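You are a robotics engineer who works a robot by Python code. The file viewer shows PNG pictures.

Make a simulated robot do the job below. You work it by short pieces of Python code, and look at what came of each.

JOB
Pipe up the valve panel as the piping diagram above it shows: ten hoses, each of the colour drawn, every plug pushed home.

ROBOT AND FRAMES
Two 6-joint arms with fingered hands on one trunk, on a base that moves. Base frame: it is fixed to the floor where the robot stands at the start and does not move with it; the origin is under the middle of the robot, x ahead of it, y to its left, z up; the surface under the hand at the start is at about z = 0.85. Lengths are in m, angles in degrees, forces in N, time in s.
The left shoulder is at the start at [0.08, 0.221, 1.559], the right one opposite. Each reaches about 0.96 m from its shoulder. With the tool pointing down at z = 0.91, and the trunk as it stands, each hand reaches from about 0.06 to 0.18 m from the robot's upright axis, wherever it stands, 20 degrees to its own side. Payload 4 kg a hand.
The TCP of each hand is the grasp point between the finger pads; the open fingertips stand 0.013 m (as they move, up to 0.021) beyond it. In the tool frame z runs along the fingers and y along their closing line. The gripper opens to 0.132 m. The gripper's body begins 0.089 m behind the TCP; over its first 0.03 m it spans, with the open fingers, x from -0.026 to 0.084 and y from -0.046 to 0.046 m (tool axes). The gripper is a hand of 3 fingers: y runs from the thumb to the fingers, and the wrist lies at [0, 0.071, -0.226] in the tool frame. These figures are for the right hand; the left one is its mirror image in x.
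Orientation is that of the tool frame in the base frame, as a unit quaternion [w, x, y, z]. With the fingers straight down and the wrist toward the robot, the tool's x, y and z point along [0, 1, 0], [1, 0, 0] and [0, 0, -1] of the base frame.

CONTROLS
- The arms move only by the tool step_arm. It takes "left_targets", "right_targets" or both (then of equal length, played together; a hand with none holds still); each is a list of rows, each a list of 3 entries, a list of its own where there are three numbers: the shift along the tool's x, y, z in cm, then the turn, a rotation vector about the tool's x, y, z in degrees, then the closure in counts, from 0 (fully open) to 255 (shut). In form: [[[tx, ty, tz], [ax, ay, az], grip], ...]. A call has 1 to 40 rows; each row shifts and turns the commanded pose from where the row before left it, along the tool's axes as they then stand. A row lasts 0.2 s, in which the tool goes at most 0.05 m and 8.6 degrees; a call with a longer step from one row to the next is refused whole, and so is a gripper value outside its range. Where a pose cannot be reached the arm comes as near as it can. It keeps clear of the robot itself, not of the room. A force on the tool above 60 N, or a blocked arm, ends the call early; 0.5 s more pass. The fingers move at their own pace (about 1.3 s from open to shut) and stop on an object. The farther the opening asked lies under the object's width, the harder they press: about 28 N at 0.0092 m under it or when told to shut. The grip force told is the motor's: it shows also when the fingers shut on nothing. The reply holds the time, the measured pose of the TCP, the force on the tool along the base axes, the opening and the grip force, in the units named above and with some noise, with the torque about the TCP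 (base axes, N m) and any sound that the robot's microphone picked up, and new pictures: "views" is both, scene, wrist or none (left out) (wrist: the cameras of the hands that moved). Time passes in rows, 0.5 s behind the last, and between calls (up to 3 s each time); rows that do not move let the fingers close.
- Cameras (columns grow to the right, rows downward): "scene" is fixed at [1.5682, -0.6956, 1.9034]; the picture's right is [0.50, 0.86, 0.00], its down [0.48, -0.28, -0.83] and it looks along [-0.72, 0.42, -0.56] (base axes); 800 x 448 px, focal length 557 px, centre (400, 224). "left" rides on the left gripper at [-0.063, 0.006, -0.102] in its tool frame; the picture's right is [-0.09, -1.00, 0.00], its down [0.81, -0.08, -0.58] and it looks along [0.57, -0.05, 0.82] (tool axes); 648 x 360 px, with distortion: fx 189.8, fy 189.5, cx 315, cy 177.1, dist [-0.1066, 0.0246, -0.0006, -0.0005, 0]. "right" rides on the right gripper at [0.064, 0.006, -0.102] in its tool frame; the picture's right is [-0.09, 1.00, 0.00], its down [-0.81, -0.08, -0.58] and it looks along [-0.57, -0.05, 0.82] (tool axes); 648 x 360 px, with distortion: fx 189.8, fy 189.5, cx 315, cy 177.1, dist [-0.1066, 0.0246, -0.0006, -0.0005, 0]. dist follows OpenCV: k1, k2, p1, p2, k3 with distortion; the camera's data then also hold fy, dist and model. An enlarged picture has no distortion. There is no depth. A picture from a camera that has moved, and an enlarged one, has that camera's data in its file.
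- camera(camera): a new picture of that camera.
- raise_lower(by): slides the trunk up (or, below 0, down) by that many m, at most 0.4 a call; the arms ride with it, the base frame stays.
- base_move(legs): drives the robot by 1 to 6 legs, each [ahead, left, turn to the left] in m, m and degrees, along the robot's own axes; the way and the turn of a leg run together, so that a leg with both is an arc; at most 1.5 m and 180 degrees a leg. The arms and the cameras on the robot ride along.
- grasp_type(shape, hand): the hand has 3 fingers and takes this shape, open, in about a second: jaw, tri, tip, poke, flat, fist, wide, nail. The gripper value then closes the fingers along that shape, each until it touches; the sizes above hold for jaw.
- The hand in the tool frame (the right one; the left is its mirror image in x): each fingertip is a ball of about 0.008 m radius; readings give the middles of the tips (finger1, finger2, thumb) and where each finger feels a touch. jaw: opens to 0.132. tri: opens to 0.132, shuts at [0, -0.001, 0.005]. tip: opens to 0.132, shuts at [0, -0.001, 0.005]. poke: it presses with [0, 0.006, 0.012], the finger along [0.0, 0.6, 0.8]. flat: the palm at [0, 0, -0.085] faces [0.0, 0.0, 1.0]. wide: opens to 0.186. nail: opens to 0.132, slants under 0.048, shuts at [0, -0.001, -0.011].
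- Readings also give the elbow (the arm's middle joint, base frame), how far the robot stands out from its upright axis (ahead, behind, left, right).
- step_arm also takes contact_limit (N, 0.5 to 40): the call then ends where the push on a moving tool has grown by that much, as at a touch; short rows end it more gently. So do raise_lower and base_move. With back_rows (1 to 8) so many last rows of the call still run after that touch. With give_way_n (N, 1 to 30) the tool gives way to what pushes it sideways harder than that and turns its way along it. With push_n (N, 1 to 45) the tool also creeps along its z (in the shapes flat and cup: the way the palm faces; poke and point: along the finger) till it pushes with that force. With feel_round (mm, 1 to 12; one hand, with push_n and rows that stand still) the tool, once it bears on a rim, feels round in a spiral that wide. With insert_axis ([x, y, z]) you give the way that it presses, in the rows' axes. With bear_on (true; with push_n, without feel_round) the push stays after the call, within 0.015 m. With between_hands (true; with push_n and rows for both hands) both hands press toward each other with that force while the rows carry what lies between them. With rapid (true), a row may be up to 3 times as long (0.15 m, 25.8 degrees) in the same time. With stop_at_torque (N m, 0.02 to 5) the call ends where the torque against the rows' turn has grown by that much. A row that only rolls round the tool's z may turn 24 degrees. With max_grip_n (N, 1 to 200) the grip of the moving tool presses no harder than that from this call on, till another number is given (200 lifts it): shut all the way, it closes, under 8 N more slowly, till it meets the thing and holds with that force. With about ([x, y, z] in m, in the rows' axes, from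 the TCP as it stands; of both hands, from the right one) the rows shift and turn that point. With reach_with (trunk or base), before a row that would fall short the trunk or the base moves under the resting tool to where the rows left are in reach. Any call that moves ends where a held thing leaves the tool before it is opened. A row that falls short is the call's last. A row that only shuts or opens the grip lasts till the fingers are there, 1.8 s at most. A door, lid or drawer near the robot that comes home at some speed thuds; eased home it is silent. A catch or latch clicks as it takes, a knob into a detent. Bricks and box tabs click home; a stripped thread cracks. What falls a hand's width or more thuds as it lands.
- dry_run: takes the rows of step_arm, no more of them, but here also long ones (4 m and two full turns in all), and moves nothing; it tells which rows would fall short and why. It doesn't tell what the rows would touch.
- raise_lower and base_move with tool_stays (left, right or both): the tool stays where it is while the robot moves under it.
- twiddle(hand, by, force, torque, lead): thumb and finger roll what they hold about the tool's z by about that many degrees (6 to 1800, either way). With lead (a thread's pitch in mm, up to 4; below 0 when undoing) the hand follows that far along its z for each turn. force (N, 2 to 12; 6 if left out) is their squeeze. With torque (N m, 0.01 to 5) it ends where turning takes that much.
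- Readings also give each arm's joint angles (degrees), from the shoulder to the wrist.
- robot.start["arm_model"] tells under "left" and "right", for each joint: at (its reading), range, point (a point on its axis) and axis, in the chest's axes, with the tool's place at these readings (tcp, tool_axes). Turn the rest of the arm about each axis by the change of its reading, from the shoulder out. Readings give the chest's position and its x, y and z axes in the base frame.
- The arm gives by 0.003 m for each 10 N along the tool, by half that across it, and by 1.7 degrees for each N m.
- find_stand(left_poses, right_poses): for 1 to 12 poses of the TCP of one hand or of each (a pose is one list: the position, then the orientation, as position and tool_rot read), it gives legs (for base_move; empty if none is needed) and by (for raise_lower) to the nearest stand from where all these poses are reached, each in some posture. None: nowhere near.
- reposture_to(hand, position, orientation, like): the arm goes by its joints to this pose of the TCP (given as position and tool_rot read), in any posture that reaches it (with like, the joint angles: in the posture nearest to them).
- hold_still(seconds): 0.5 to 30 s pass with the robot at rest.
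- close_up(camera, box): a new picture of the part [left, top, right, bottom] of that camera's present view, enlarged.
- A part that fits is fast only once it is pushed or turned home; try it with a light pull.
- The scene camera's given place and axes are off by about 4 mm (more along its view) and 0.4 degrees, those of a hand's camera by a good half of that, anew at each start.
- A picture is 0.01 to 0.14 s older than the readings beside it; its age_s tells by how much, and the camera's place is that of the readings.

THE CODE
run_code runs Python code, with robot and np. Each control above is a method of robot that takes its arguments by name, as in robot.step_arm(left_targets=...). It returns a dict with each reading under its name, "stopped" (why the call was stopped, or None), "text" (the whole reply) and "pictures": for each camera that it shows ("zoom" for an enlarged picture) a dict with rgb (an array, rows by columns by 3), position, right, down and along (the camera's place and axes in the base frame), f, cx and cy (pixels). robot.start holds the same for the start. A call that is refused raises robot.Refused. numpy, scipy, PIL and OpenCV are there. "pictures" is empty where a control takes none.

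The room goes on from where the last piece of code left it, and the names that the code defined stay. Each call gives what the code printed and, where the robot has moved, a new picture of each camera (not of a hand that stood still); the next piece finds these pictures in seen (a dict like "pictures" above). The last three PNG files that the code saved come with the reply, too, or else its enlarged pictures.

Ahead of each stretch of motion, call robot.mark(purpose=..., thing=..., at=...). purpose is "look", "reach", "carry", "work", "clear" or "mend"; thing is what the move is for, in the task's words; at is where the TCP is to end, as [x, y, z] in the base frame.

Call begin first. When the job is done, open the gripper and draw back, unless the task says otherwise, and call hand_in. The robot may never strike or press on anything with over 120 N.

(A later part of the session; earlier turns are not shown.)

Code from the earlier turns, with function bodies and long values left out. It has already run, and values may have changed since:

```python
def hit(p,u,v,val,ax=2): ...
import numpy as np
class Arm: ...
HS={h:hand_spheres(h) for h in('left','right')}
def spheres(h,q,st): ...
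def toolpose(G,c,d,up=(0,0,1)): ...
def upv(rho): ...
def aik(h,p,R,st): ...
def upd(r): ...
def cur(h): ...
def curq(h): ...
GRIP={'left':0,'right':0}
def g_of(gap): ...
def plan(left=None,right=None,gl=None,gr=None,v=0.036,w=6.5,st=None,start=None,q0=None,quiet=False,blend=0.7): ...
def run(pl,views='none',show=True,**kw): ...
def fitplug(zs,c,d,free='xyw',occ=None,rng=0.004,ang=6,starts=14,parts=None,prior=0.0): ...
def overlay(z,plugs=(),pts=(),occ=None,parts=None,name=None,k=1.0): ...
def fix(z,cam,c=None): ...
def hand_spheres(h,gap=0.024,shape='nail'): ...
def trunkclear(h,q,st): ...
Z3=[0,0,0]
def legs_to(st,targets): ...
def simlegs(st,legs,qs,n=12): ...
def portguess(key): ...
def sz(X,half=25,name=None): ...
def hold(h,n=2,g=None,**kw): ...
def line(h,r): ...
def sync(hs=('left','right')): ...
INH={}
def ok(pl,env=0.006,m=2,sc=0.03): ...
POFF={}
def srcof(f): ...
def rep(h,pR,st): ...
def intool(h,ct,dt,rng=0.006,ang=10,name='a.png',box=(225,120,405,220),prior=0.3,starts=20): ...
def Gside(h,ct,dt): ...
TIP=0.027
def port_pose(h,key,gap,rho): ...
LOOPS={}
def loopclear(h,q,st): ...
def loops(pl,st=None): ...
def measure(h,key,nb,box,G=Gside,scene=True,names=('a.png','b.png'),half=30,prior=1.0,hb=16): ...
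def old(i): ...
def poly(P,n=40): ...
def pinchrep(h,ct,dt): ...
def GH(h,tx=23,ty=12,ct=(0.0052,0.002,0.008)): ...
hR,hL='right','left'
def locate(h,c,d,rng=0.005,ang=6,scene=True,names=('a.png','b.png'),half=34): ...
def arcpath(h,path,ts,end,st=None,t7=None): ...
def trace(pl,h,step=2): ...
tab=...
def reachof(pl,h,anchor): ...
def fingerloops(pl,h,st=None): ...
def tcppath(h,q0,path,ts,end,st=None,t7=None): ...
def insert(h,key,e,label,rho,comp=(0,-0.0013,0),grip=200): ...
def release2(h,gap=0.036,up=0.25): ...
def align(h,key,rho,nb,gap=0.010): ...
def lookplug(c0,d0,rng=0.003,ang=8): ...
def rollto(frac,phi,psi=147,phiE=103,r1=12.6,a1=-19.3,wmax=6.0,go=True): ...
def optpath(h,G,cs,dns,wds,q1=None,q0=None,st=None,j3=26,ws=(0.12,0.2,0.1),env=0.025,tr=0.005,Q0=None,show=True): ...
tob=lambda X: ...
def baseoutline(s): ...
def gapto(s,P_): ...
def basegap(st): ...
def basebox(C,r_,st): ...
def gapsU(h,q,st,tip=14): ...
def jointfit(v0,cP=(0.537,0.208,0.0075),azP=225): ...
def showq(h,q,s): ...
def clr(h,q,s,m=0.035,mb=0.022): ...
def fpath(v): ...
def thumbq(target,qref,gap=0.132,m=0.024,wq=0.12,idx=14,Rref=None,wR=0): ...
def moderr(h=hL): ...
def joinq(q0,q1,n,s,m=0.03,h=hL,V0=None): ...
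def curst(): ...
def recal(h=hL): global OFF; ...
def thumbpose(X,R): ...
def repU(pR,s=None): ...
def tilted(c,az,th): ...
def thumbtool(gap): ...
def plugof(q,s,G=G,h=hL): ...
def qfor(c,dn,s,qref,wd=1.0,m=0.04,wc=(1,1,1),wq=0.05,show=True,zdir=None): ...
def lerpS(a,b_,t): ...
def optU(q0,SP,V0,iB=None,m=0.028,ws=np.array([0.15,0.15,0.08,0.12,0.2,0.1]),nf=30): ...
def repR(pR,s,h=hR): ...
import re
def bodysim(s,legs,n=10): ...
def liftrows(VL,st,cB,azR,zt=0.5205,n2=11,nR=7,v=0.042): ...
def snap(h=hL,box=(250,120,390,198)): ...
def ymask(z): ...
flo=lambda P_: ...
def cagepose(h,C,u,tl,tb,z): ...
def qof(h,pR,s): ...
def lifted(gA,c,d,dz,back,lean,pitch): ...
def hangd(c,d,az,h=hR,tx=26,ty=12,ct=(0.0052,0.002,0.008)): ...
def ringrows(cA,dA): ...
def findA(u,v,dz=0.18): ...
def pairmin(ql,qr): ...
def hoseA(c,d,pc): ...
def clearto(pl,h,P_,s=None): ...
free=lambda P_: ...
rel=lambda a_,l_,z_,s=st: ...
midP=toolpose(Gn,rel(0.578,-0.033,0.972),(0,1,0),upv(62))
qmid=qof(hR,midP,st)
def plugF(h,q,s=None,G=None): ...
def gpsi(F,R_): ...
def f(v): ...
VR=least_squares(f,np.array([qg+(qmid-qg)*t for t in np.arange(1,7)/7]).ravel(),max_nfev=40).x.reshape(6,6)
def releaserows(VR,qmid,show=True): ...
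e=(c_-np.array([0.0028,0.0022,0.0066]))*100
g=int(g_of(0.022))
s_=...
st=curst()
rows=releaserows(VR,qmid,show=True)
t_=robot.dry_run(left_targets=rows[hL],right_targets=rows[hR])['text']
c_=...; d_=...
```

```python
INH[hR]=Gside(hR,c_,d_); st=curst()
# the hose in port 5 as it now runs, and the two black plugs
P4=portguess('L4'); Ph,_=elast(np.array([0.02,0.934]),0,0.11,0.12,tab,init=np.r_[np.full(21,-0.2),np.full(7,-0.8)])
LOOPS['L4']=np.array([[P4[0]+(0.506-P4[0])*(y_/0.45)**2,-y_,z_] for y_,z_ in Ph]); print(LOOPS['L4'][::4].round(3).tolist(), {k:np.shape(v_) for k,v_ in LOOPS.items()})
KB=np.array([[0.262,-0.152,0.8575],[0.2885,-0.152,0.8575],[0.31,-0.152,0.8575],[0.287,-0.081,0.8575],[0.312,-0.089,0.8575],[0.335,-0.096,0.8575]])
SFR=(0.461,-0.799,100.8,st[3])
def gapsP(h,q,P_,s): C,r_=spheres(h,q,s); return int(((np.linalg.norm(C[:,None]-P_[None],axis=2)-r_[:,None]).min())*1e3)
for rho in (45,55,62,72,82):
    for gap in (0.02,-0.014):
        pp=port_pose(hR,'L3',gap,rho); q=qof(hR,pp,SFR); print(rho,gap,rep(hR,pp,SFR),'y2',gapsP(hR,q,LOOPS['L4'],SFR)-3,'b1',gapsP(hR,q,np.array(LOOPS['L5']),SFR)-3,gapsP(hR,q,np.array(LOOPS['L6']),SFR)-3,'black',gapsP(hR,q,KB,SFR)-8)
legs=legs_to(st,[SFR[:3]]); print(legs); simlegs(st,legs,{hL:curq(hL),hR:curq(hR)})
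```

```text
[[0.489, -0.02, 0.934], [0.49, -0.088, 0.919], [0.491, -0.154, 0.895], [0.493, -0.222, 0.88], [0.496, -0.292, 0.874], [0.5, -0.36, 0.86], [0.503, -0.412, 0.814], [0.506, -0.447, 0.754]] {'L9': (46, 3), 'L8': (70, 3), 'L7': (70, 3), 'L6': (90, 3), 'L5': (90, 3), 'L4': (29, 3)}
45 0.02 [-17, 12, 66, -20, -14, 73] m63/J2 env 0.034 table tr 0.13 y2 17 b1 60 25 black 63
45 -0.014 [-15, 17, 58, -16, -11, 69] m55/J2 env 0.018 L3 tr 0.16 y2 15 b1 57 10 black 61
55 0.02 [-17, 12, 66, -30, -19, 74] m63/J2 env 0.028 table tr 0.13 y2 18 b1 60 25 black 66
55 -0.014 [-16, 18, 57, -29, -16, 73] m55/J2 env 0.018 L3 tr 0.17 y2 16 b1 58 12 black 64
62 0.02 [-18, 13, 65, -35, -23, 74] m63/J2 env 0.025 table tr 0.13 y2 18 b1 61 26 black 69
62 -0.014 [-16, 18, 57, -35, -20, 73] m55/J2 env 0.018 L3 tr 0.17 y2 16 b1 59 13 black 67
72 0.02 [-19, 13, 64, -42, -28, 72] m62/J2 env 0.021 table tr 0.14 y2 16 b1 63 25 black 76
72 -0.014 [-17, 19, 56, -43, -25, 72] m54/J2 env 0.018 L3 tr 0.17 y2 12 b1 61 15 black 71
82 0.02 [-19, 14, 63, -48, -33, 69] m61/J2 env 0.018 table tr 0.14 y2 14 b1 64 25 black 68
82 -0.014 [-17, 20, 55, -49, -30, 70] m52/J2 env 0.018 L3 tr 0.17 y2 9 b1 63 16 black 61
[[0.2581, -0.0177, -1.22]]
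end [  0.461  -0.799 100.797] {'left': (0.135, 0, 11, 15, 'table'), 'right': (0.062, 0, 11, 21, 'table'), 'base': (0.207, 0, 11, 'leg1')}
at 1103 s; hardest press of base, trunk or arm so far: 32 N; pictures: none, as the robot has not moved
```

```python
robot.mark(purpose='carry',thing='yellow hose plug to port 4',at=port_pose(hR,'L3',0.02,62)[0].tolist())
r=upd(robot.base_move(legs=legs)); print(r['stopped'],r['clock']); assert not r['stopped']; sync(); st=recal(hR); print(np.round(st,3))
c_,d_,_=intool(hR,c_,d_,rng=0.002,ang=8,box=(245,115,385,193),name='b.png'); INH[hR]=Gside(hR,c_,d_); pinchrep(hR,c_,d_)
POFF['L3']=np.array([-0.0003,0.0003,0.0005])
W=[(*toolpose(INH[hR],c,(0,1,0),upv(62)),'l') for c in ((0.385,-0.15,0.955),(0.405,-0.095,0.943),(0.432,-0.066,0.937))]+[(*port_pose(hR,'L3',0.022,62),'l')]
pl=plan(right=W,gr=255,v=0.024,w=5,blend=1.2); loops(pl); print([np.round(q).astype(int).tolist() for q in pl['QQ'][hR][::2]]); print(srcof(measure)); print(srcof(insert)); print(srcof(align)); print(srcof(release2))
```

```text
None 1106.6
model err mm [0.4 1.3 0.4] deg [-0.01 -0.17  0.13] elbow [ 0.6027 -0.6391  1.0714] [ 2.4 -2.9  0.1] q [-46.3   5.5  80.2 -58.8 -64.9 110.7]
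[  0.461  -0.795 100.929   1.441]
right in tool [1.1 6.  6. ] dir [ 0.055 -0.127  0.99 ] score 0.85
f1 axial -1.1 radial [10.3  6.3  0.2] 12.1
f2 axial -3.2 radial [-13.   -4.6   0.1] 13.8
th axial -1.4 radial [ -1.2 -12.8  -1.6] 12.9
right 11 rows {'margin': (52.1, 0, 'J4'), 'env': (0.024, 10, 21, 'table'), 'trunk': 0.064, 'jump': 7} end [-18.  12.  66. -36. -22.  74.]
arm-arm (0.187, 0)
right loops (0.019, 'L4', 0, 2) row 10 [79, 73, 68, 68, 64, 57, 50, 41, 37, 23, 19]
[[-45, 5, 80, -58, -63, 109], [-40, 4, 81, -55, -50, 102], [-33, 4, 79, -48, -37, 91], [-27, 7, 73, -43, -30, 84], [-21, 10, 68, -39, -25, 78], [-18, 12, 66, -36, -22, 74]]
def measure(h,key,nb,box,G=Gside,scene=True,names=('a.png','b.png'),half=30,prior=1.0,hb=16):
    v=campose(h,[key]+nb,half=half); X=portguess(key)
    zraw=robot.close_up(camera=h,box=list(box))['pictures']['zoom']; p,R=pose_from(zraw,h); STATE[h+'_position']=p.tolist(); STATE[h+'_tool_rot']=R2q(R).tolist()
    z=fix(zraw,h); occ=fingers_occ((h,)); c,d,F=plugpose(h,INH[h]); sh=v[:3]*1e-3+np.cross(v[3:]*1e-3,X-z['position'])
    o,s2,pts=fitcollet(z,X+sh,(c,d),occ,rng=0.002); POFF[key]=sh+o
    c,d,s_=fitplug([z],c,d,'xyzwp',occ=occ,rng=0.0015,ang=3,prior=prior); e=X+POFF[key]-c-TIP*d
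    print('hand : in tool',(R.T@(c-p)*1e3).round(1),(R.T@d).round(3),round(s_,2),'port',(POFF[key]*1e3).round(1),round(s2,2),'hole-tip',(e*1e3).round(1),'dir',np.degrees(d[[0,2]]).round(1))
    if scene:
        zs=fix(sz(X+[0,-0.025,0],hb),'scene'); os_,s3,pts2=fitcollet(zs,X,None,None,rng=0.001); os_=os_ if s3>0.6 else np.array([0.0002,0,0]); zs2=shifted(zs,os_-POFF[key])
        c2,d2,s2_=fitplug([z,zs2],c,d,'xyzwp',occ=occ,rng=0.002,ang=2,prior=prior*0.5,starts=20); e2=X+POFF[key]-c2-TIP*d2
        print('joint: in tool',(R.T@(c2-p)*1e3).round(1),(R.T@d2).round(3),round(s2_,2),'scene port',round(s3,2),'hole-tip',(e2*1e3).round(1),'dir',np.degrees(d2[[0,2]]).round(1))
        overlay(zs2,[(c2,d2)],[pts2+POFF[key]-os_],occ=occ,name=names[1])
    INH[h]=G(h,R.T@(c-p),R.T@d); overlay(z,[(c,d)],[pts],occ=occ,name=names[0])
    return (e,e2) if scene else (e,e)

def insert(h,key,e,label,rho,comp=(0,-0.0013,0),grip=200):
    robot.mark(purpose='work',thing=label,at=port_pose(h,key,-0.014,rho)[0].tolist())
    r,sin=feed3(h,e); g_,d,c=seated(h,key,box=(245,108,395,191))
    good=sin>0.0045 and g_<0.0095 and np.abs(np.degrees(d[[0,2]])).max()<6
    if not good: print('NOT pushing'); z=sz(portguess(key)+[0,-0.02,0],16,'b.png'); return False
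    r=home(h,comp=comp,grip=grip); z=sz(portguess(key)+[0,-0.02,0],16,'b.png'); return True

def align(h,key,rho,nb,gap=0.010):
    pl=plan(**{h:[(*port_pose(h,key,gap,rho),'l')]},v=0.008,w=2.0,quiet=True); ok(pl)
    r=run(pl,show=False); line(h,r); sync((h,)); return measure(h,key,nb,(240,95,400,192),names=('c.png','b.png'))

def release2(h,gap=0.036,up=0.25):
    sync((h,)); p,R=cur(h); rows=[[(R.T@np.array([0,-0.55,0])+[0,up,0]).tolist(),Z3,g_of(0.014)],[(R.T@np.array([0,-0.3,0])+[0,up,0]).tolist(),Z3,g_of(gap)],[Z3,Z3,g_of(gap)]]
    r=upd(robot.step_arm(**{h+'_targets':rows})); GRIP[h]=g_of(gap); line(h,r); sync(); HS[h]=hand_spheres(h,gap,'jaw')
at 1109 s; hardest press of base, trunk or arm so far: 32 N; pictures: scene, right, left, b.png
```

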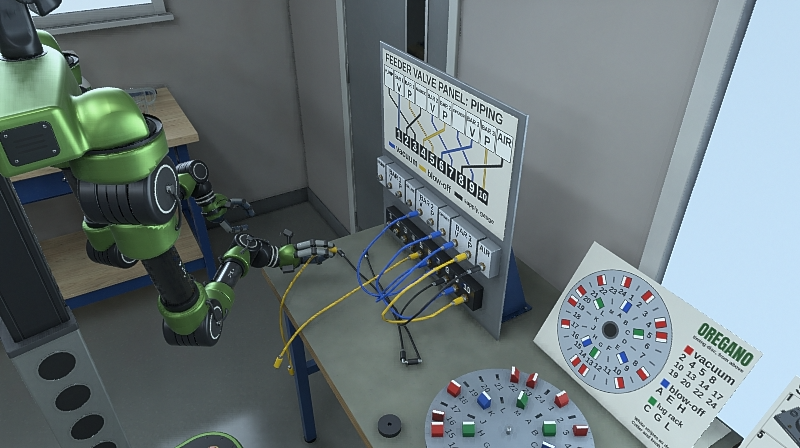

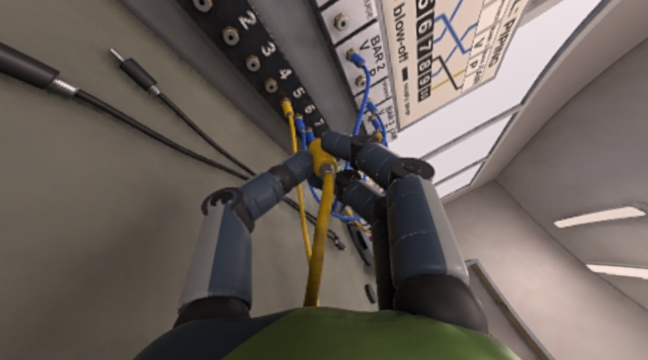

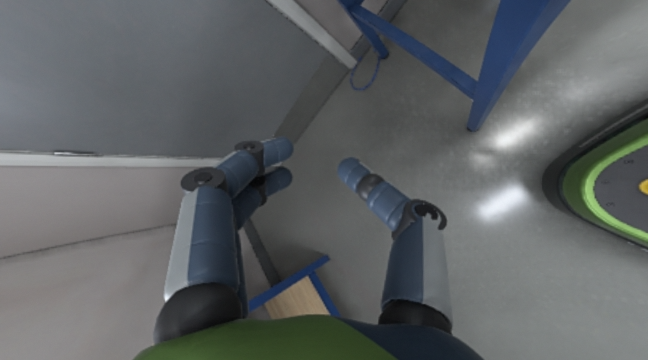

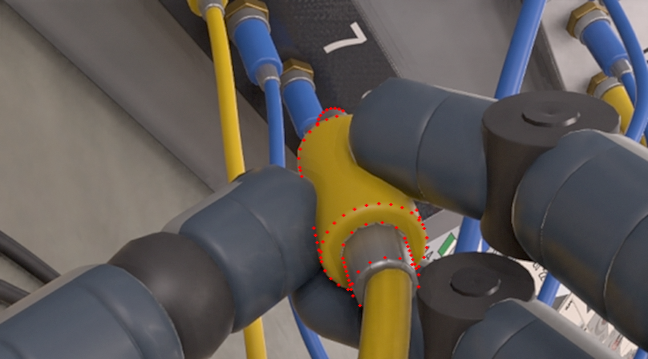

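```python
ok(pl); r=run(pl,show=False); line(hR,r); sync((hR,))
e,e2=measure(hR,'L3',['L2','L1'],(240,95,400,192))
```

```text
right t 1116.0 F [-0.3, -0.1, -0.3] M [-0.03, -0.01, 0.0] gap 0.0058 grip 15.8 tips [[0.0114, 0.0124, 0.0051], [-0.0121, 0.0018, 0.0029], [-0.0002, -0.0066, 0.003]] touch [[0.0084, 0.0084, 0.0049], [-0.0062, 0.0052, -0.0004], [0.0002, -0.0004, 0.0038]]  []
[('L3', [-0.6, 0.7], np.float64(0.82)), ('L2', [-0.4, 0.5], np.float64(0.83)), ('L1', [-1.1, 0.4], np.float64(0.75))]
right panel shift mm [-0.8 -1.1  0.7] rot mrad [ 0.  -0.2  0.1] sd [0.3 0.8 0.3] rms 0.6
hand : in tool [0.8 5.9 6. ] [ 0.016 -0.125  0.992] 0.78 port [-1.1 -1.   0.9] 0.83 hole-tip [-0.1 22.1  0.9] dir [ 2.1 -0.9]
joint: in tool [1.1 6.  5.9] [ 0.02  -0.115  0.993] 0.64 scene port 0.57 hole-tip [ 0.  22.3  0.4] dir [ 2.2 -0.2]
at 1118 s; hardest press of base, trunk or arm so far: 32 N; pictures: scene, right, b.png, a.png
```

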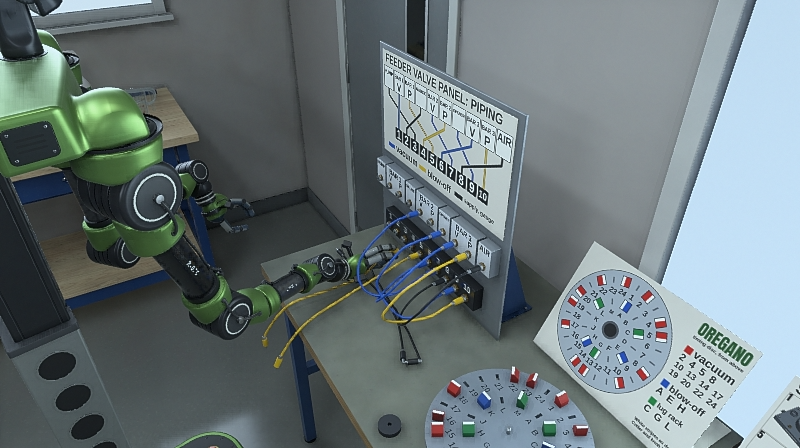

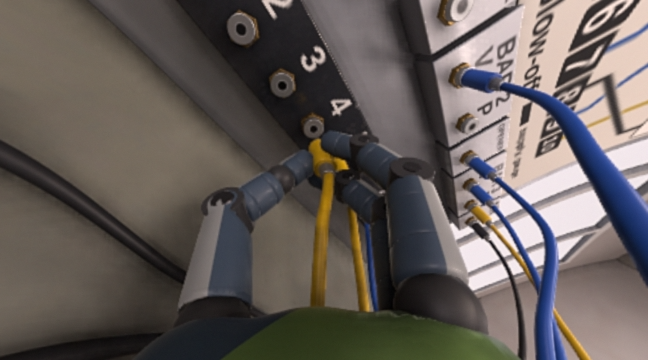

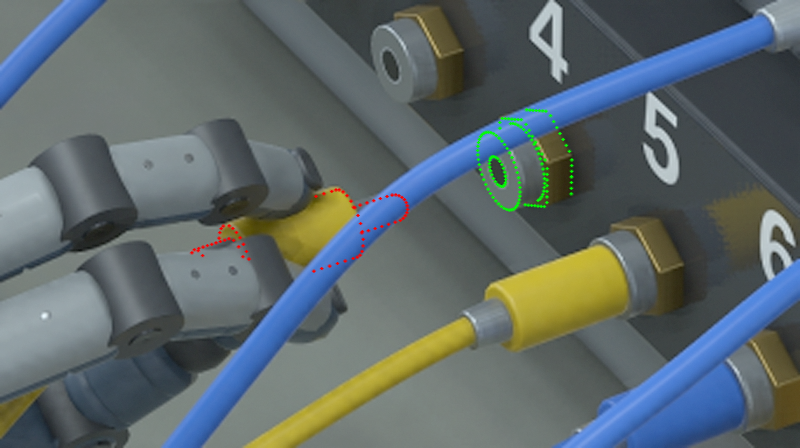

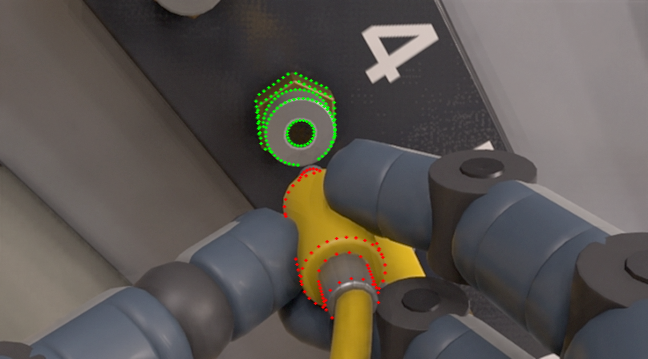

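```python
okk=insert(hR,'L3',0.35*e+0.65*e2,'yellow hose plug into port 4',62,comp=(0,-0.001,0),grip=24); print(okk)
```

```text
right t 1120.7 F [1.2, 0.1, 0.8] M [-0.01, 0.01, -0.03] gap 0.0047 grip 15.1 tips [[0.0114, 0.0124, 0.0051], [-0.012, 0.001, 0.0017], [-0.0002, -0.0066, 0.003]] touch [[0.0079, 0.009, 0.0052], [-0.0062, 0.0054, -0.0001], [-0.0001, -0.0008, 0.0025]] stopped in row 12 (right hand): the force on the tool changed by as mu []
moved [ 1.2 29.6 -0. ] stem in about 7.4 rows 12
port [0.3 0.  0.7] 0.84 | gap mm 6.7 tilt deg x,z [1.8 0.8] mouth [-0.1  0.1] score 0.88 in tool [0.6 6.1 7.2]
right t 1124.0 F [0.0, -14.0, 2.7] M [0.12, 0.0, 0.01] gap 0.0056 grip 23.8 tips [[0.0114, 0.0124, 0.0051], [-0.0125, 0.0003, 0.0013], [0.0001, -0.0049, 0.0011]] touch [[0.0077, 0.0096, 0.0053], [-0.0055, 0.0041, -0.0016], [-0.0005, -0.0002, 0.0008]]  ['heard: snap']
moved [-0.7  8.6 -1.4] ['heard: snap']
True
at 1125 s; hardest press of base, trunk or arm so far: 32 N; pictures: scene, right, a.png, b.png
```

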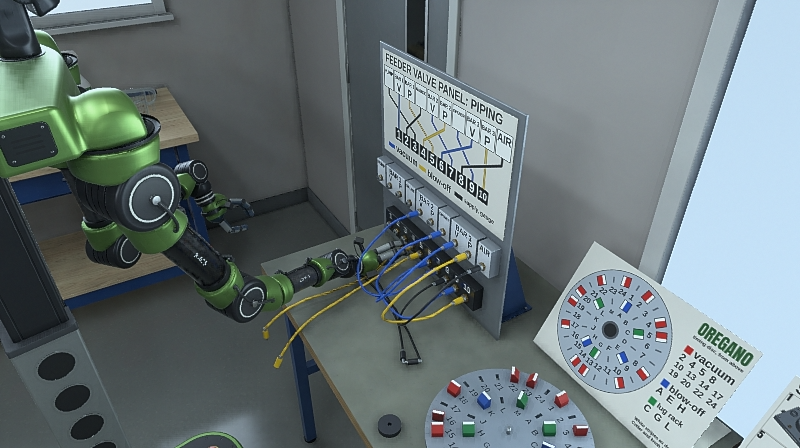

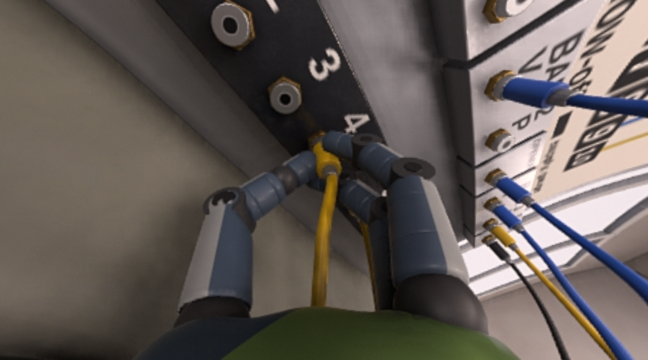

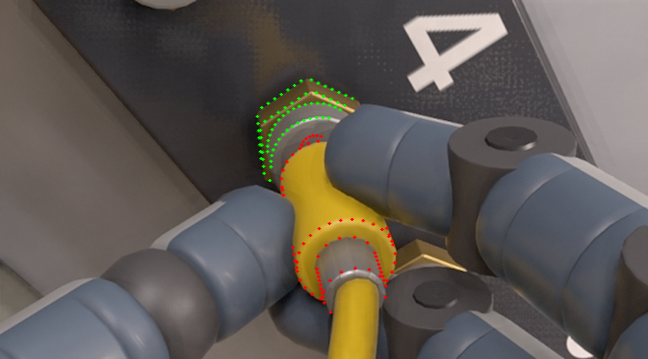

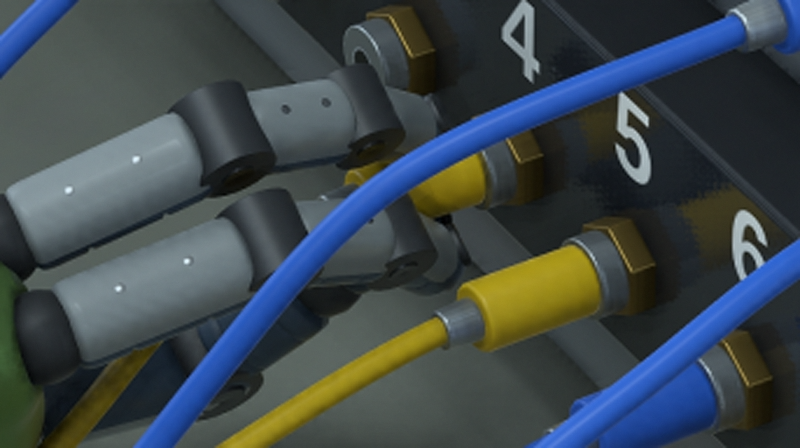

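```python
idx=[i for i in range(380,490) if "'U7'" in old(i) or 'release2(' in old(i)]; print(idx)
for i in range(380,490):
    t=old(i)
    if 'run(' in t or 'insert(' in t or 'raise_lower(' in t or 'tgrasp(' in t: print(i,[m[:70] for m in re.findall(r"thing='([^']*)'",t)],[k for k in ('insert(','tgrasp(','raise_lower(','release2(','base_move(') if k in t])
```

```text
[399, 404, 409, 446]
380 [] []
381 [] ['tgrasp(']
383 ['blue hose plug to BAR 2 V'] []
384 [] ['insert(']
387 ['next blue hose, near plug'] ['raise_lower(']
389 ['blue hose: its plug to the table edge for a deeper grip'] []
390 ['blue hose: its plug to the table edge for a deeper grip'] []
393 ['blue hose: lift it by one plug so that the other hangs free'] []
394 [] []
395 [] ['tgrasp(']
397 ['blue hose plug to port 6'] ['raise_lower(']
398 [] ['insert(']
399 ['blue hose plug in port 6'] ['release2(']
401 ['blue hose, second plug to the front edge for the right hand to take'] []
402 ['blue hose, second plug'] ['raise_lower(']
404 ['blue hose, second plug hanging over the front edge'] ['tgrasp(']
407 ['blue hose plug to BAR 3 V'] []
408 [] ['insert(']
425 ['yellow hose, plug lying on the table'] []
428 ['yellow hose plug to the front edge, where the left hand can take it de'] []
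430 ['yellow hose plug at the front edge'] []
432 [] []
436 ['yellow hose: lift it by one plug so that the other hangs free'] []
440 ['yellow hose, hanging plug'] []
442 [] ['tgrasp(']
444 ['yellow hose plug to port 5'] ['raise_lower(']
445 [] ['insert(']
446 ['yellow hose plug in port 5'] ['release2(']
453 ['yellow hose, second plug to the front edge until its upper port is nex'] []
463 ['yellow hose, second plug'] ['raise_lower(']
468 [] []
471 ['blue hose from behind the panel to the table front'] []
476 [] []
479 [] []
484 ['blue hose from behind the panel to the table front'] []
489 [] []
at 1125 s; hardest press of base, trunk or arm so far: 32 N; pictures: none, as the robot has not moved
```

```python
robot.mark(purpose='clear',thing='yellow hose plug in port 4',at=[0.36,-0.22,1.03])
release2(hR); st=curst(); p,R=cur(hR); xs=R[:,0]
W=[(p+0.028*xs+[-0.004,-0.016,0],R,'l'),(p+[-0.062,-0.05,0.03],R,'l'),(p+[-0.08,-0.11,0.05],R,'l'),(p+[-0.08,-0.17,0.06],R,'l')]
plR=plan(right=W,v=0.03,w=7,blend=1.2); fingerloops(plR,hR); loops(plR); ok(plR)
r=run(plR,show=False); line(hR,r); sync()
r=upd(robot.raise_lower(by=round(float(1.58-curst()[3]),3))); print(r['stopped']); sync(); st=recal(hR)
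z=sz((0.43,-0.25,0.88),80,'b.png'); z2=sz((0.42,-0.44,0.78),30,'a.png'); print(cur(hR)[0],curq(hR))
```

```text
right t 1126.2 F [-1.2, -0.1, -0.7] M [-0.01, -0.03, -0.06] gap 0.0406 grip 0.2 tips [[0.0123, 0.0262, 0.0058], [-0.0114, 0.03, 0.0052], [0.0003, -0.0298, 0.0039]] touch None  []
right 10 rows {'margin': (56.5, 9, 'J2'), 'env': (0.023, 0, 14, 'L3'), 'trunk': 0.059, 'jump': 5} end [-38.   1.  91. -44. -45.  86.]
arm-arm (0.219, 9)
fingers to loops [23, 41, 52, 52, 57, 65, 71, 77, 80, 82]
right loops (0.015, 'L6', 25, 39) row 0 [15, 30, 50, 53, 58, 66, 72, 77, 81, 82]
right t 1129.1 F [-0.6, 1.0, 0.2] M [0.01, -0.03, -0.01] gap 0.0357 grip 0.1 tips [[0.0123, 0.0262, 0.0058], [-0.0114, 0.0263, 0.005], [0.0005, -0.0267, 0.0034]] touch None  []
None
model err mm [ 0.8 -2.2 -0.5] deg [ 0.02 -0.09 -0.05] elbow [ 0.6292 -0.6486  1.2042] [-0.5 -3.1  0.2] q [-38.4   0.7  90.8 -44.  -45.8  86. ]
[ 0.3621 -0.1917  1.1323] [-38.4   0.7  90.8 -44.  -45.8  86. ]
at 1132 s; hardest press of base, trunk or arm so far: 32 N; pictures: scene, right, left, b.png, a.png
```

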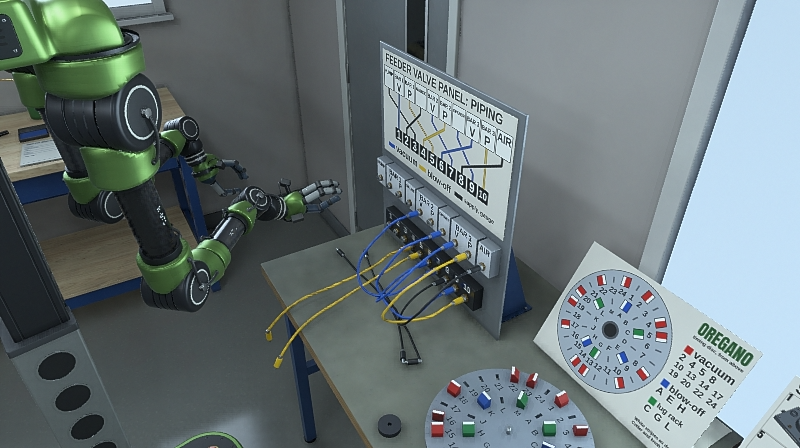

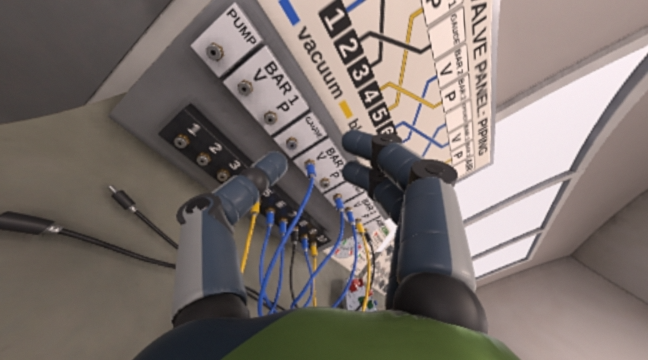

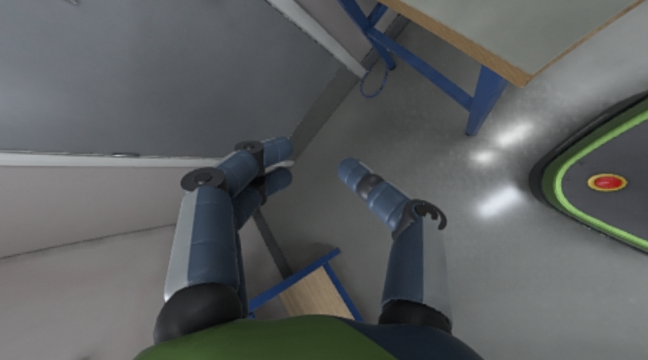

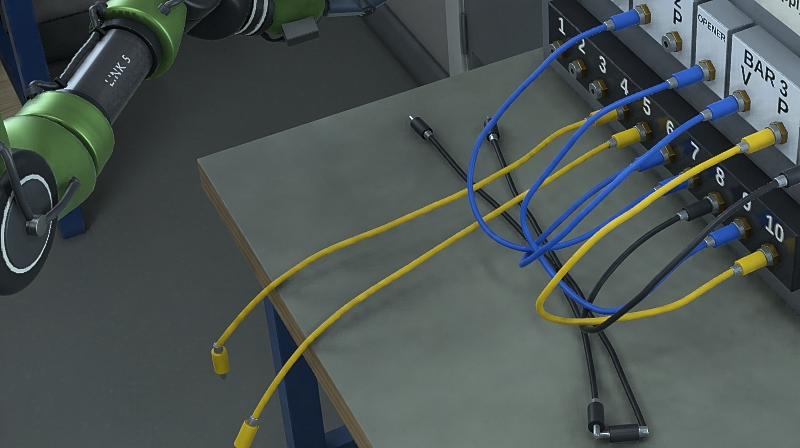

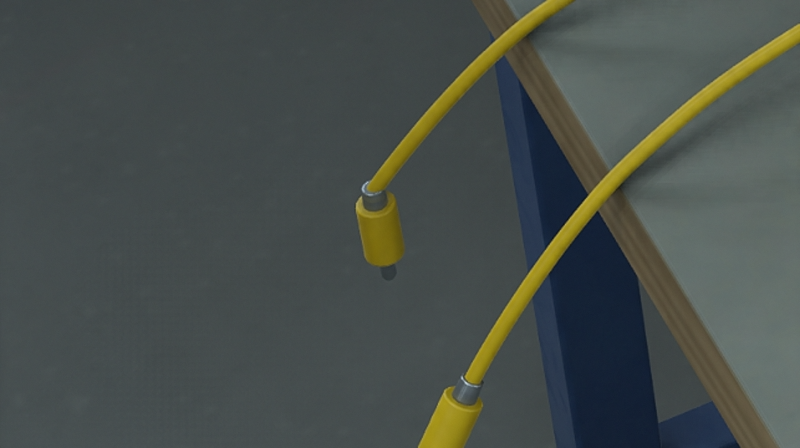

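```python
zs=fix(z2,'scene'); eg=hit(zs,520,38,0.853,2); eg2=hit(zs,617,180,0.853,2); print(eg,eg2, hit(zs,445,425,0.7565,2))
zb=fix(z,'scene'); print([hit(zb,u,v,z_,2).round(3).tolist() for u,v,z_ in ((520,165,0.895),(440,203,0.875),(370,232,0.868),(310,262,0.865))])
g=hit(zs,379,230,eg[0]-0.004,0); print('g',g); zs2=fix(sz(g,12),'scene')
cH,dH,s_=fitplug([zs2],g,(0,0,-1),'yzwp',rng=0.004,ang=25,starts=40,prior=0.02); print(cH,dH,s_); overlay(zs2,[(cH,dH)],name='a.png')
for upd_ in ((0.1,-1,0.3),(0.5,-1,0.3),(-0.4,-1,0.3)):
    gp=toolpose(GH(hR),cH,dH,upd_); pre=(gp[0]+0.036*gp[1][:,0]-0.022*gp[1][:,2],gp[1]); print(upd_,rep(hR,gp,st),'|',rep(hR,pre,st))
```

```text
[ 0.4294 -0.3859  0.853 ] [ 0.5161 -0.3829  0.853 ] [ 0.5037 -0.4547  0.7565]
[[0.429, -0.109, 0.895], [0.419, -0.198, 0.875], [0.417, -0.275, 0.868], [0.425, -0.344, 0.865]]
g [ 0.4254 -0.4482  0.7832]
[ 0.4245 -0.4474  0.7832] [-0.0328  0.0081 -0.9994] 0.7415446074354339
(0.1, -1, 0.3) [-49, -7, 69, -34, -76, -16] m38/J4 env 0.050 table tr 0.05 | [-56, -11, 74, -31, -80, -11] m34/J4 env 0.090 table tr 0.07
(0.5, -1, 0.3) [-45, -11, 73, -40, -62, -35] m52/J4 env 0.033 table tr 0.06 | [-50, -17, 78, -39, -65, -31] m49/J1 env 0.068 table tr 0.08
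(-0.4, -1, 0.3) [-50, -1, 63, -22, -88, 6] m26/J4 env 0.039 table tr 0.05 | [-58, -2, 66, -19, -92, 11] m23/J4 env 0.079 table tr 0.04
at 1132 s; hardest press of base, trunk or arm so far: 32 N; pictures: a.png
```

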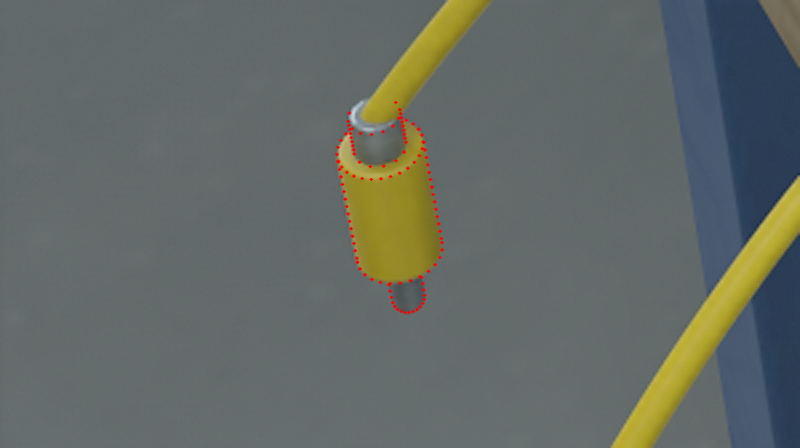

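```python
LOOPS['L3']=poly([(0.445,-0.005,0.934),(0.443,-0.05,0.925),(0.429,-0.109,0.895),(0.419,-0.198,0.875),(0.417,-0.275,0.868),(0.429,-0.386,0.853),(0.426,-0.425,0.826),(0.4245,-0.447,0.803),cH,cH+0.027*dH],90)
UPH=(0.15,-1,0.3); gp=toolpose(GH(hR,tx=26),cH,dH,UPH); pre=(gp[0]+0.036*gp[1][:,0]-0.022*gp[1][:,2],gp[1]); HS[hR]=hand_spheres(hR,0.036,'jaw')
plR=plan(right=tcppath(hR,curq(hR),[(0.375,-0.31,1.03),(0.40,-0.43,0.92),(0.42,-0.485,0.84)],(0.35,0.7,0.92),pre),gr=g_of(0.034),v=0.036,w=7.5,blend=1.2); loops(plR); print([int(1e3*trunkclear(hR,q,st)) for q in plR['QQ'][hR]])
t_=robot.dry_run(right_targets=plR['rows'][hR])['text']; print(t_[:100]); ok(plR)
if t_.startswith('every row') and min(loopclear(hR,q,st)[0] for q in plR['QQ'][hR])>0.012:
    robot.mark(purpose='reach',thing='yellow hose, second plug hanging over the front edge',at=gp[0].tolist())
    r=run(plR,show=False); line(hR,r); sync()
    A1,A2=locate(hR,cH,dH,rng=0.008,ang=10,names=('c.png','b.png'))
```

```text
right 20 rows {'margin': (37.1, 19, 'J4'), 'env': (0.064, 13, 14, 'table'), 'trunk': 0.05, 'jump': 6} end [-58. -12.  74. -35. -78.  -9.]
arm-arm (0.191, 7)
right loops (0.022, 'L3', 0, 70) row 19 [147, 144, 141, 138, 140, 128, 115, 103, 92, 82, 73, 61, 51, 44, 37, 32, 29, 30, 24, 22]
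[57, 52, 49, 50, 54, 59, 66, 74, 75, 75, 75, 76, 78, 78, 78, 77, 75, 72, 70, 70]
every row is in reach
right fingertips at the last pose, as now bent (base frame): [[0.413, -0.501, 
right t 1136.3 F [0.0, -0.5, -0.8] M [-0.03, 0.02, 0.0] gap 0.034 grip 0.1 tips [[0.0123, 0.0249, 0.0057], [-0.0122, 0.0255, 0.0052], [0.0002, -0.0271, 0.004]] touch None  []
hand  [ 0.4119 -0.4461  0.771 ] [-0.018  0.047 -0.999] 0.74
joint [ 0.4113 -0.4446  0.7702] [-0.005 -0.001 -1.   ] 0.72
at 1136 s; hardest press of base, trunk or arm so far: 32 N; pictures: scene, right, b.png, c.png
```

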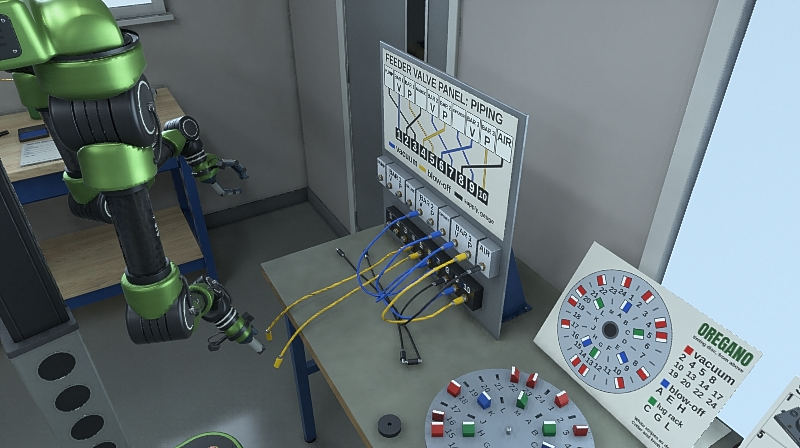

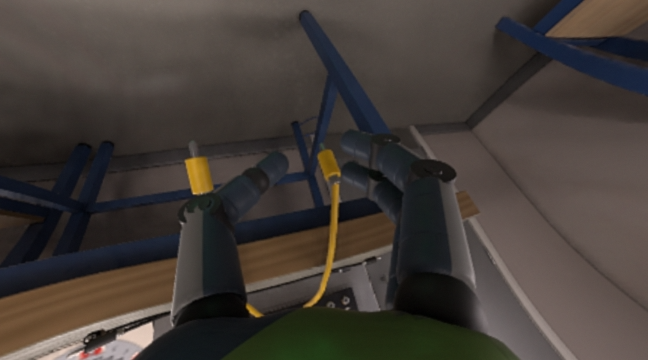

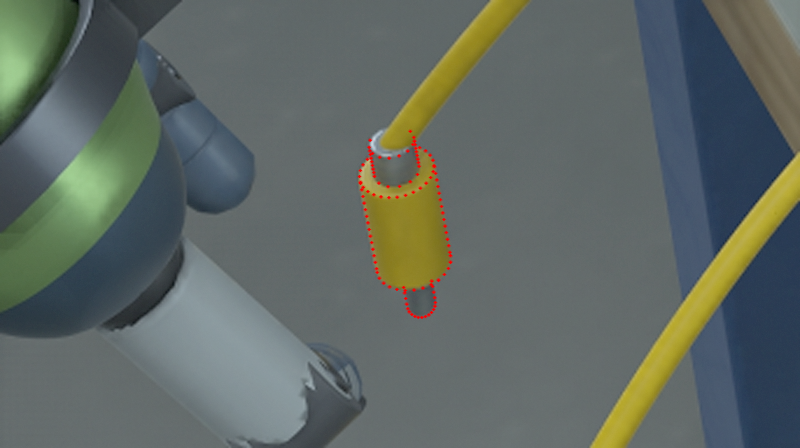

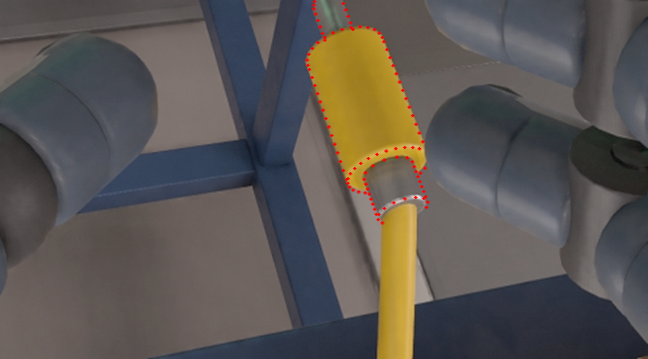

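```python
def tgrasp2(h,c,d,up,tx=26,ty=12,ct=(0.0034,0.0022,0.0072)):
    G=GH(h,tx=tx,ty=ty,ct=ct); gp=toolpose(G,c,d,up); p,R=cur(h); off=gp[1].T@(p-gp[0])
    W=[(gp[0]+gp[1]@np.array([min(off[0],0.032)-0.003,0,off[2]*0.6]),gp[1],'l'),(gp[0]+0.012*gp[1][:,0]-0.001*gp[1][:,2],gp[1],'l'),(gp[0]+0.0005*gp[1][:,2],gp[1],'l')]
    pl=plan(**{h:W,'g'+h[0]:g_of(0.03)},v=0.014,w=3,quiet=True); ok(pl)
    r=run(pl,show=False); line(h,r); sync((h,)); p,R=cur(h)
    c_,d_,s_=intool(h,R.T@(np.array(c)-p),R.T@np.array(d,float),rng=0.004,ang=5,box=(240,115,400,204),name='b.png')
    dev=np.linalg.norm(c_-np.array(ct)); print('off by',round(dev*1e3,1))
    if dev>0.0035 or s_<0.4: print('NOT closing'); return c_,d_
    mv=np.clip((c_-np.array(ct))*100,-0.4,0.4); GRIP[h]=255
    r=upd(robot.step_arm(**{h+'_targets':[[mv.round(3).tolist(),Z3,g_of(0.02)],[Z3,Z3,255]]},max_grip_n=15.5)); line(h,r)
    c_,d_,_=intool(h,(0.003,0.003,0.0075),(0.28,-0.24,0.92),rng=0.003,ang=8,box=(245,115,385,193)); pinchrep(h,c_,d_)
    INH[h]=Gside(h,c_,d_); HS[h]=hand_spheres(h,0.008,'jaw'); sync((h,)); return c_,d_
cH,dH=A2; ctR,dtR=tgrasp2(hR,cH,dH,UPH); key='U5'; POFF[key]=np.zeros(3); st=curst(); LY3=LOOPS.pop('L3')
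for rho in(-60,-45,-32,-20,0): 
    a=aik(hR,*port_pose(hR,key,-0.014,rho),st); print(rho,rep(hR,port_pose(hR,key,-0.014,rho),st),loopclear(hR,a[0],st) if a else '')
```

```text
right t 1138.0 F [-0.3, -0.6, -0.6] M [-0.02, 0.01, -0.01] gap 0.0302 grip 0.1 tips [[0.0122, 0.0233, 0.0063], [-0.0125, 0.0235, 0.0062], [0.0007, -0.0238, 0.0036]] touch None  []
right in tool [3.6 0.8 7.3] dir [ 0.449 -0.212  0.868] score 0.77
off by 1.4
right t 1139.6 F [0.8, 0.5, 0.3] M [0.0, -0.01, -0.03] gap 0.0025 grip 15.5 tips [[0.0119, 0.0137, 0.0069], [-0.0122, 0.0002, 0.0024], [0.0, -0.0086, 0.0037]] touch [[0.0098, 0.0085, 0.0059], [-0.0053, 0.0047, -0.0019], [0.0028, -0.0029, 0.0047]]  []
right in tool [4.2 3.6 6.6] dir [ 0.238 -0.311  0.92 ] score 0.79
f1 axial -1.0 radial [7.9 9.7 1.2] 12.6
f2 axial -6.7 radial [-14.8  -5.5   2. ] 15.9
th axial 0.1 radial [ -4.2 -12.2  -3. ] 13.3
-60 [0, 10, 68, 154, -26, -4] m9/J3 env 0.016 U5 tr 0.14 (0.016, 'L8', 11, 59)
-45 [-2, 10, 70, 142, -20, -6] m21/J3 env 0.016 U5 tr 0.14 (0.021, 'L8', 11, 59)
-32 [-3, 10, 71, 129, -14, -5] m34/J3 env 0.017 U5 tr 0.14 (0.016, 'L6', 15, 7)
-20 [-4, 11, 71, 111, -10, 1] m52/J3 env 0.017 U5 tr 0.14 (0.009, 'L6', 16, 7)
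0 [-7, 12, 70, 46, -6, 48] m67/J2 env 0.017 U5 tr 0.14 (-0.007, 'L6', 17, 10)
at 1140 s; hardest press of base, trunk or arm so far: 32 N; pictures: scene, right, b.png, a.png
```

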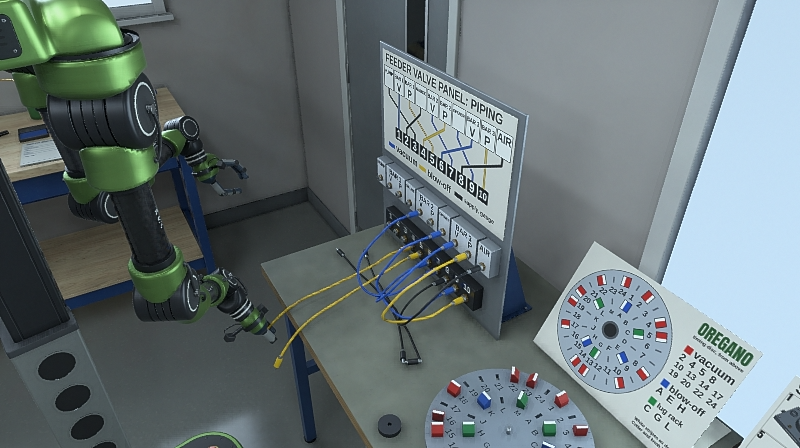

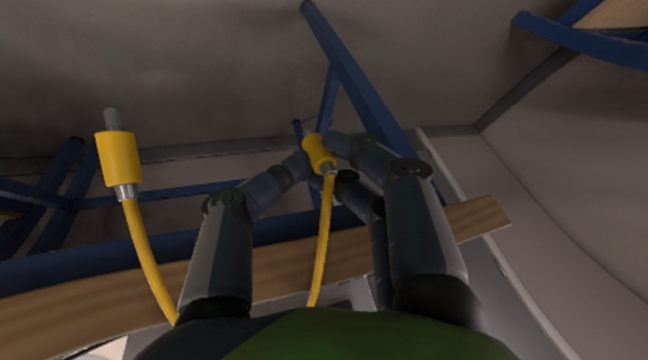

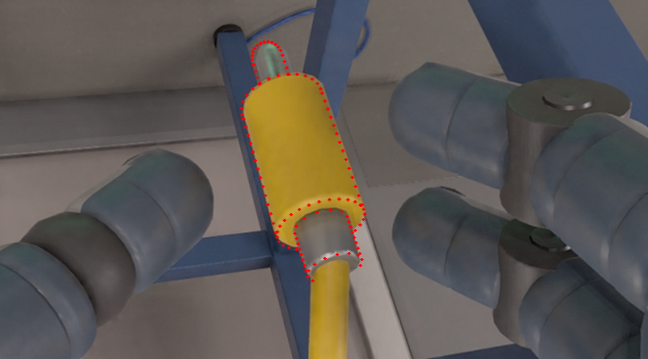

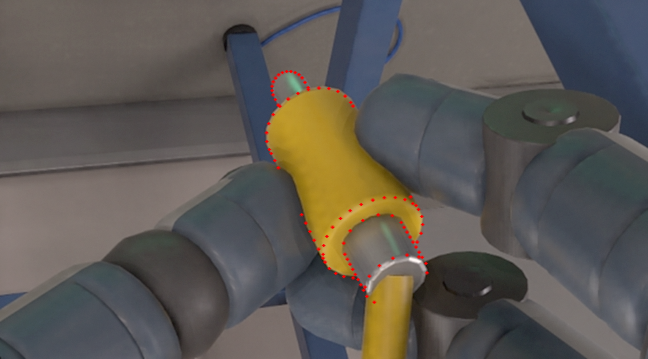

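```python
rho=-42; tR=port_pose(hR,key,0.024,rho); cT=portguess(key)-[0,TIP+0.024,0]; anchor=portguess('L3')-[0,0.035,0]
pth=[(0.411,-0.449,0.835),(0.412,-0.405,0.925),(0.42,-0.33,1.01),(0.45,-0.25,1.08),(0.50,-0.175,1.115),(0.535,-0.105,1.098),cT]
W=arcpath(hR,pth,(0.05,0.17,0.36,0.6,0.82,0.96,1),tR)
pl=plan(right=W,gr=255,v=0.034,w=8.2,blend=1.2); trace(pl,hR,3); loops(pl); reachof(pl,hR,anchor); print([int(1e3*trunkclear(hR,q,st)) for q in pl['QQ'][hR]]); print(robot.dry_run(right_targets=pl['rows'][hR])['text'][:80])
```

```text
right 30 rows {'margin': (24.5, 29, 'J3'), 'env': (0.047, 3, 0, 'table'), 'trunk': 0.029, 'jump': 9} end [ -3.   4.  78. 139. -16.  -6.]
arm-arm (0.224, 2)
0 [ 0.409 -0.445  0.779] d [ 0.05  0.21 -0.98] hose side [-0.1   0.9   0.43] [-51, -5, 65, -36, -74, -13]
3 [ 0.411 -0.44   0.852] d [-0.24  0.2  -0.95] hose side [0.21 0.9  0.38] [-44, -17, 89, -24, -69, -13]
6 [ 0.412 -0.408  0.916] d [-0.48  0.23 -0.84] hose side [0.53 0.82 0.2 ] [-32, -22, 100, -9, -64, -12]
9 [ 0.415 -0.368  0.967] d [-0.68  0.32 -0.66] hose side [ 0.74  0.67 -0.07] [-21, -23, 104, 10, -58, -13]
12 [ 0.422 -0.327  1.012] d [-0.78  0.45 -0.43] hose side [ 0.79  0.47 -0.38] [-13, -23, 105, 29, -53, -11]
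15 [ 0.436 -0.286  1.048] d [-0.78  0.6  -0.19] hose side [ 0.68  0.27 -0.68] [-8, -21, 103, 50, -47, -11]
18 [ 0.454 -0.246  1.081] d [-0.67  0.74  0.02] hose side [ 0.43  0.09 -0.9 ] [-7, -19, 100, 71, -39, -9]
21 [ 0.481 -0.203  1.102] d [-0.48  0.87  0.15] hose side [ 0.08 -0.05 -0.99] [-6, -16, 97, 93, -33, -8]
24 [ 0.511 -0.154  1.11 ] d [-0.24  0.96  0.17] hose side [-0.29 -0.15 -0.95] [-6, -11, 94, 115, -25, -7]
27 [ 0.536 -0.086  1.088] d [-0.04  1.    0.05] hose side [-0.59 -0.22 -0.78] [-4, -1, 84, 135, -18, -6]
29 [ 0.539 -0.056  1.074] d [ 0.  1. -0.] hose side [-0.65 -0.24 -0.72] [-3, 4, 78, 139, -16, -6]
right loops (0.023, 'L8', 9, 58) row 29 [40, 46, 55, 62, 69, 75, 81, 88, 94, 100, 107, 116, 124, 127, 120, 113, 108, 103, 99, 95, 91, 88, 84, 78, 69, 60, 51, 38, 27, 23]
from anchor [433, 428, 419, 409, 397, 385, 373, 362, 350, 338, 328, 318, 309, 300, 292, 285, 278, 272, 266, 260, 254, 249, 245, 238, 229, 217, 205, 190, 177, 172]
[49, 57, 69, 76, 77, 76, 76, 73, 67, 61, 56, 51, 46, 41, 37, 34, 33, 32, 31, 29, 28, 28, 29, 31, 36, 44, 57, 75, 95, 102]
every row is in reach
right fingertips at the last pose, as now bent (base frame
at 1140 s; hardest press of base, trunk or arm so far: 32 N; pictures: scene
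```

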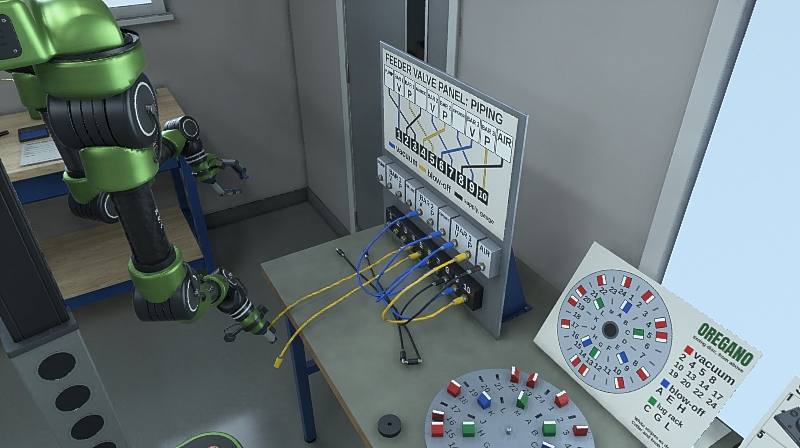

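```python
ok(pl); robot.mark(purpose='carry',thing='yellow hose plug to BAR 2 P',at=port_pose(hR,key,-0.014,rho)[0].tolist())
r=run(pl,show=False); line(hR,r); sync()
c_,d_,_=intool(hR,ctR,dtR,rng=0.003,ang=12,box=(245,115,385,193),name=None); INH[hR]=Gside(hR,c_,d_); pinchrep(hR,c_,d_)
e,e2=measure(hR,key,[],(240,95,400,192))
z=sz((0.50,-0.14,1.0),56,'c.png')
```

```text
right t 1146.4 F [-0.5, -0.7, -0.1] M [-0.02, 0.01, 0.0] gap 0.0023 grip 15.7 tips [[0.0119, 0.0137, 0.0069], [-0.0119, 0.0002, 0.0029], [0.0001, -0.0072, 0.003]] touch [[0.0091, 0.0101, 0.006], None, [0.0021, -0.0024, 0.0046]]  []
right in tool [4.9 4.3 6.2] dir [ 0.18  -0.359  0.916] score 0.87
f1 axial -1.5 radial [7.2 8.9 2.1] 11.7
f2 axial -4.6 radial [-16.   -5.7   0.9] 17.0
th axial 0.3 radial [ -4.9 -11.3  -3.5] 12.8
[('U5', [-1.0, -2.1], np.float64(0.76))]
right panel shift mm [-0.8 -1.1 -1.5] rot mrad [-0.  0.  0.] sd [1.5 6.8 4.2] rms 0.01
hand : in tool [5.  4.2 6.3] [ 0.18  -0.36   0.915] 0.86 port [-0.8 -1.1 -1.4] 0.79 hole-tip [ 1.3 23.1 -0.9] dir [-4.6 -0.6]
joint: in tool [4.3 4.3 7. ] [ 0.199 -0.369  0.908] 0.78 scene port 0.82 hole-tip [ 1.5 22.6 -0.6] dir [-4.3  0.6]
at 1146 s; hardest press of base, trunk or arm so far: 32 N; pictures: scene, right, b.png, a.png, c.png
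```

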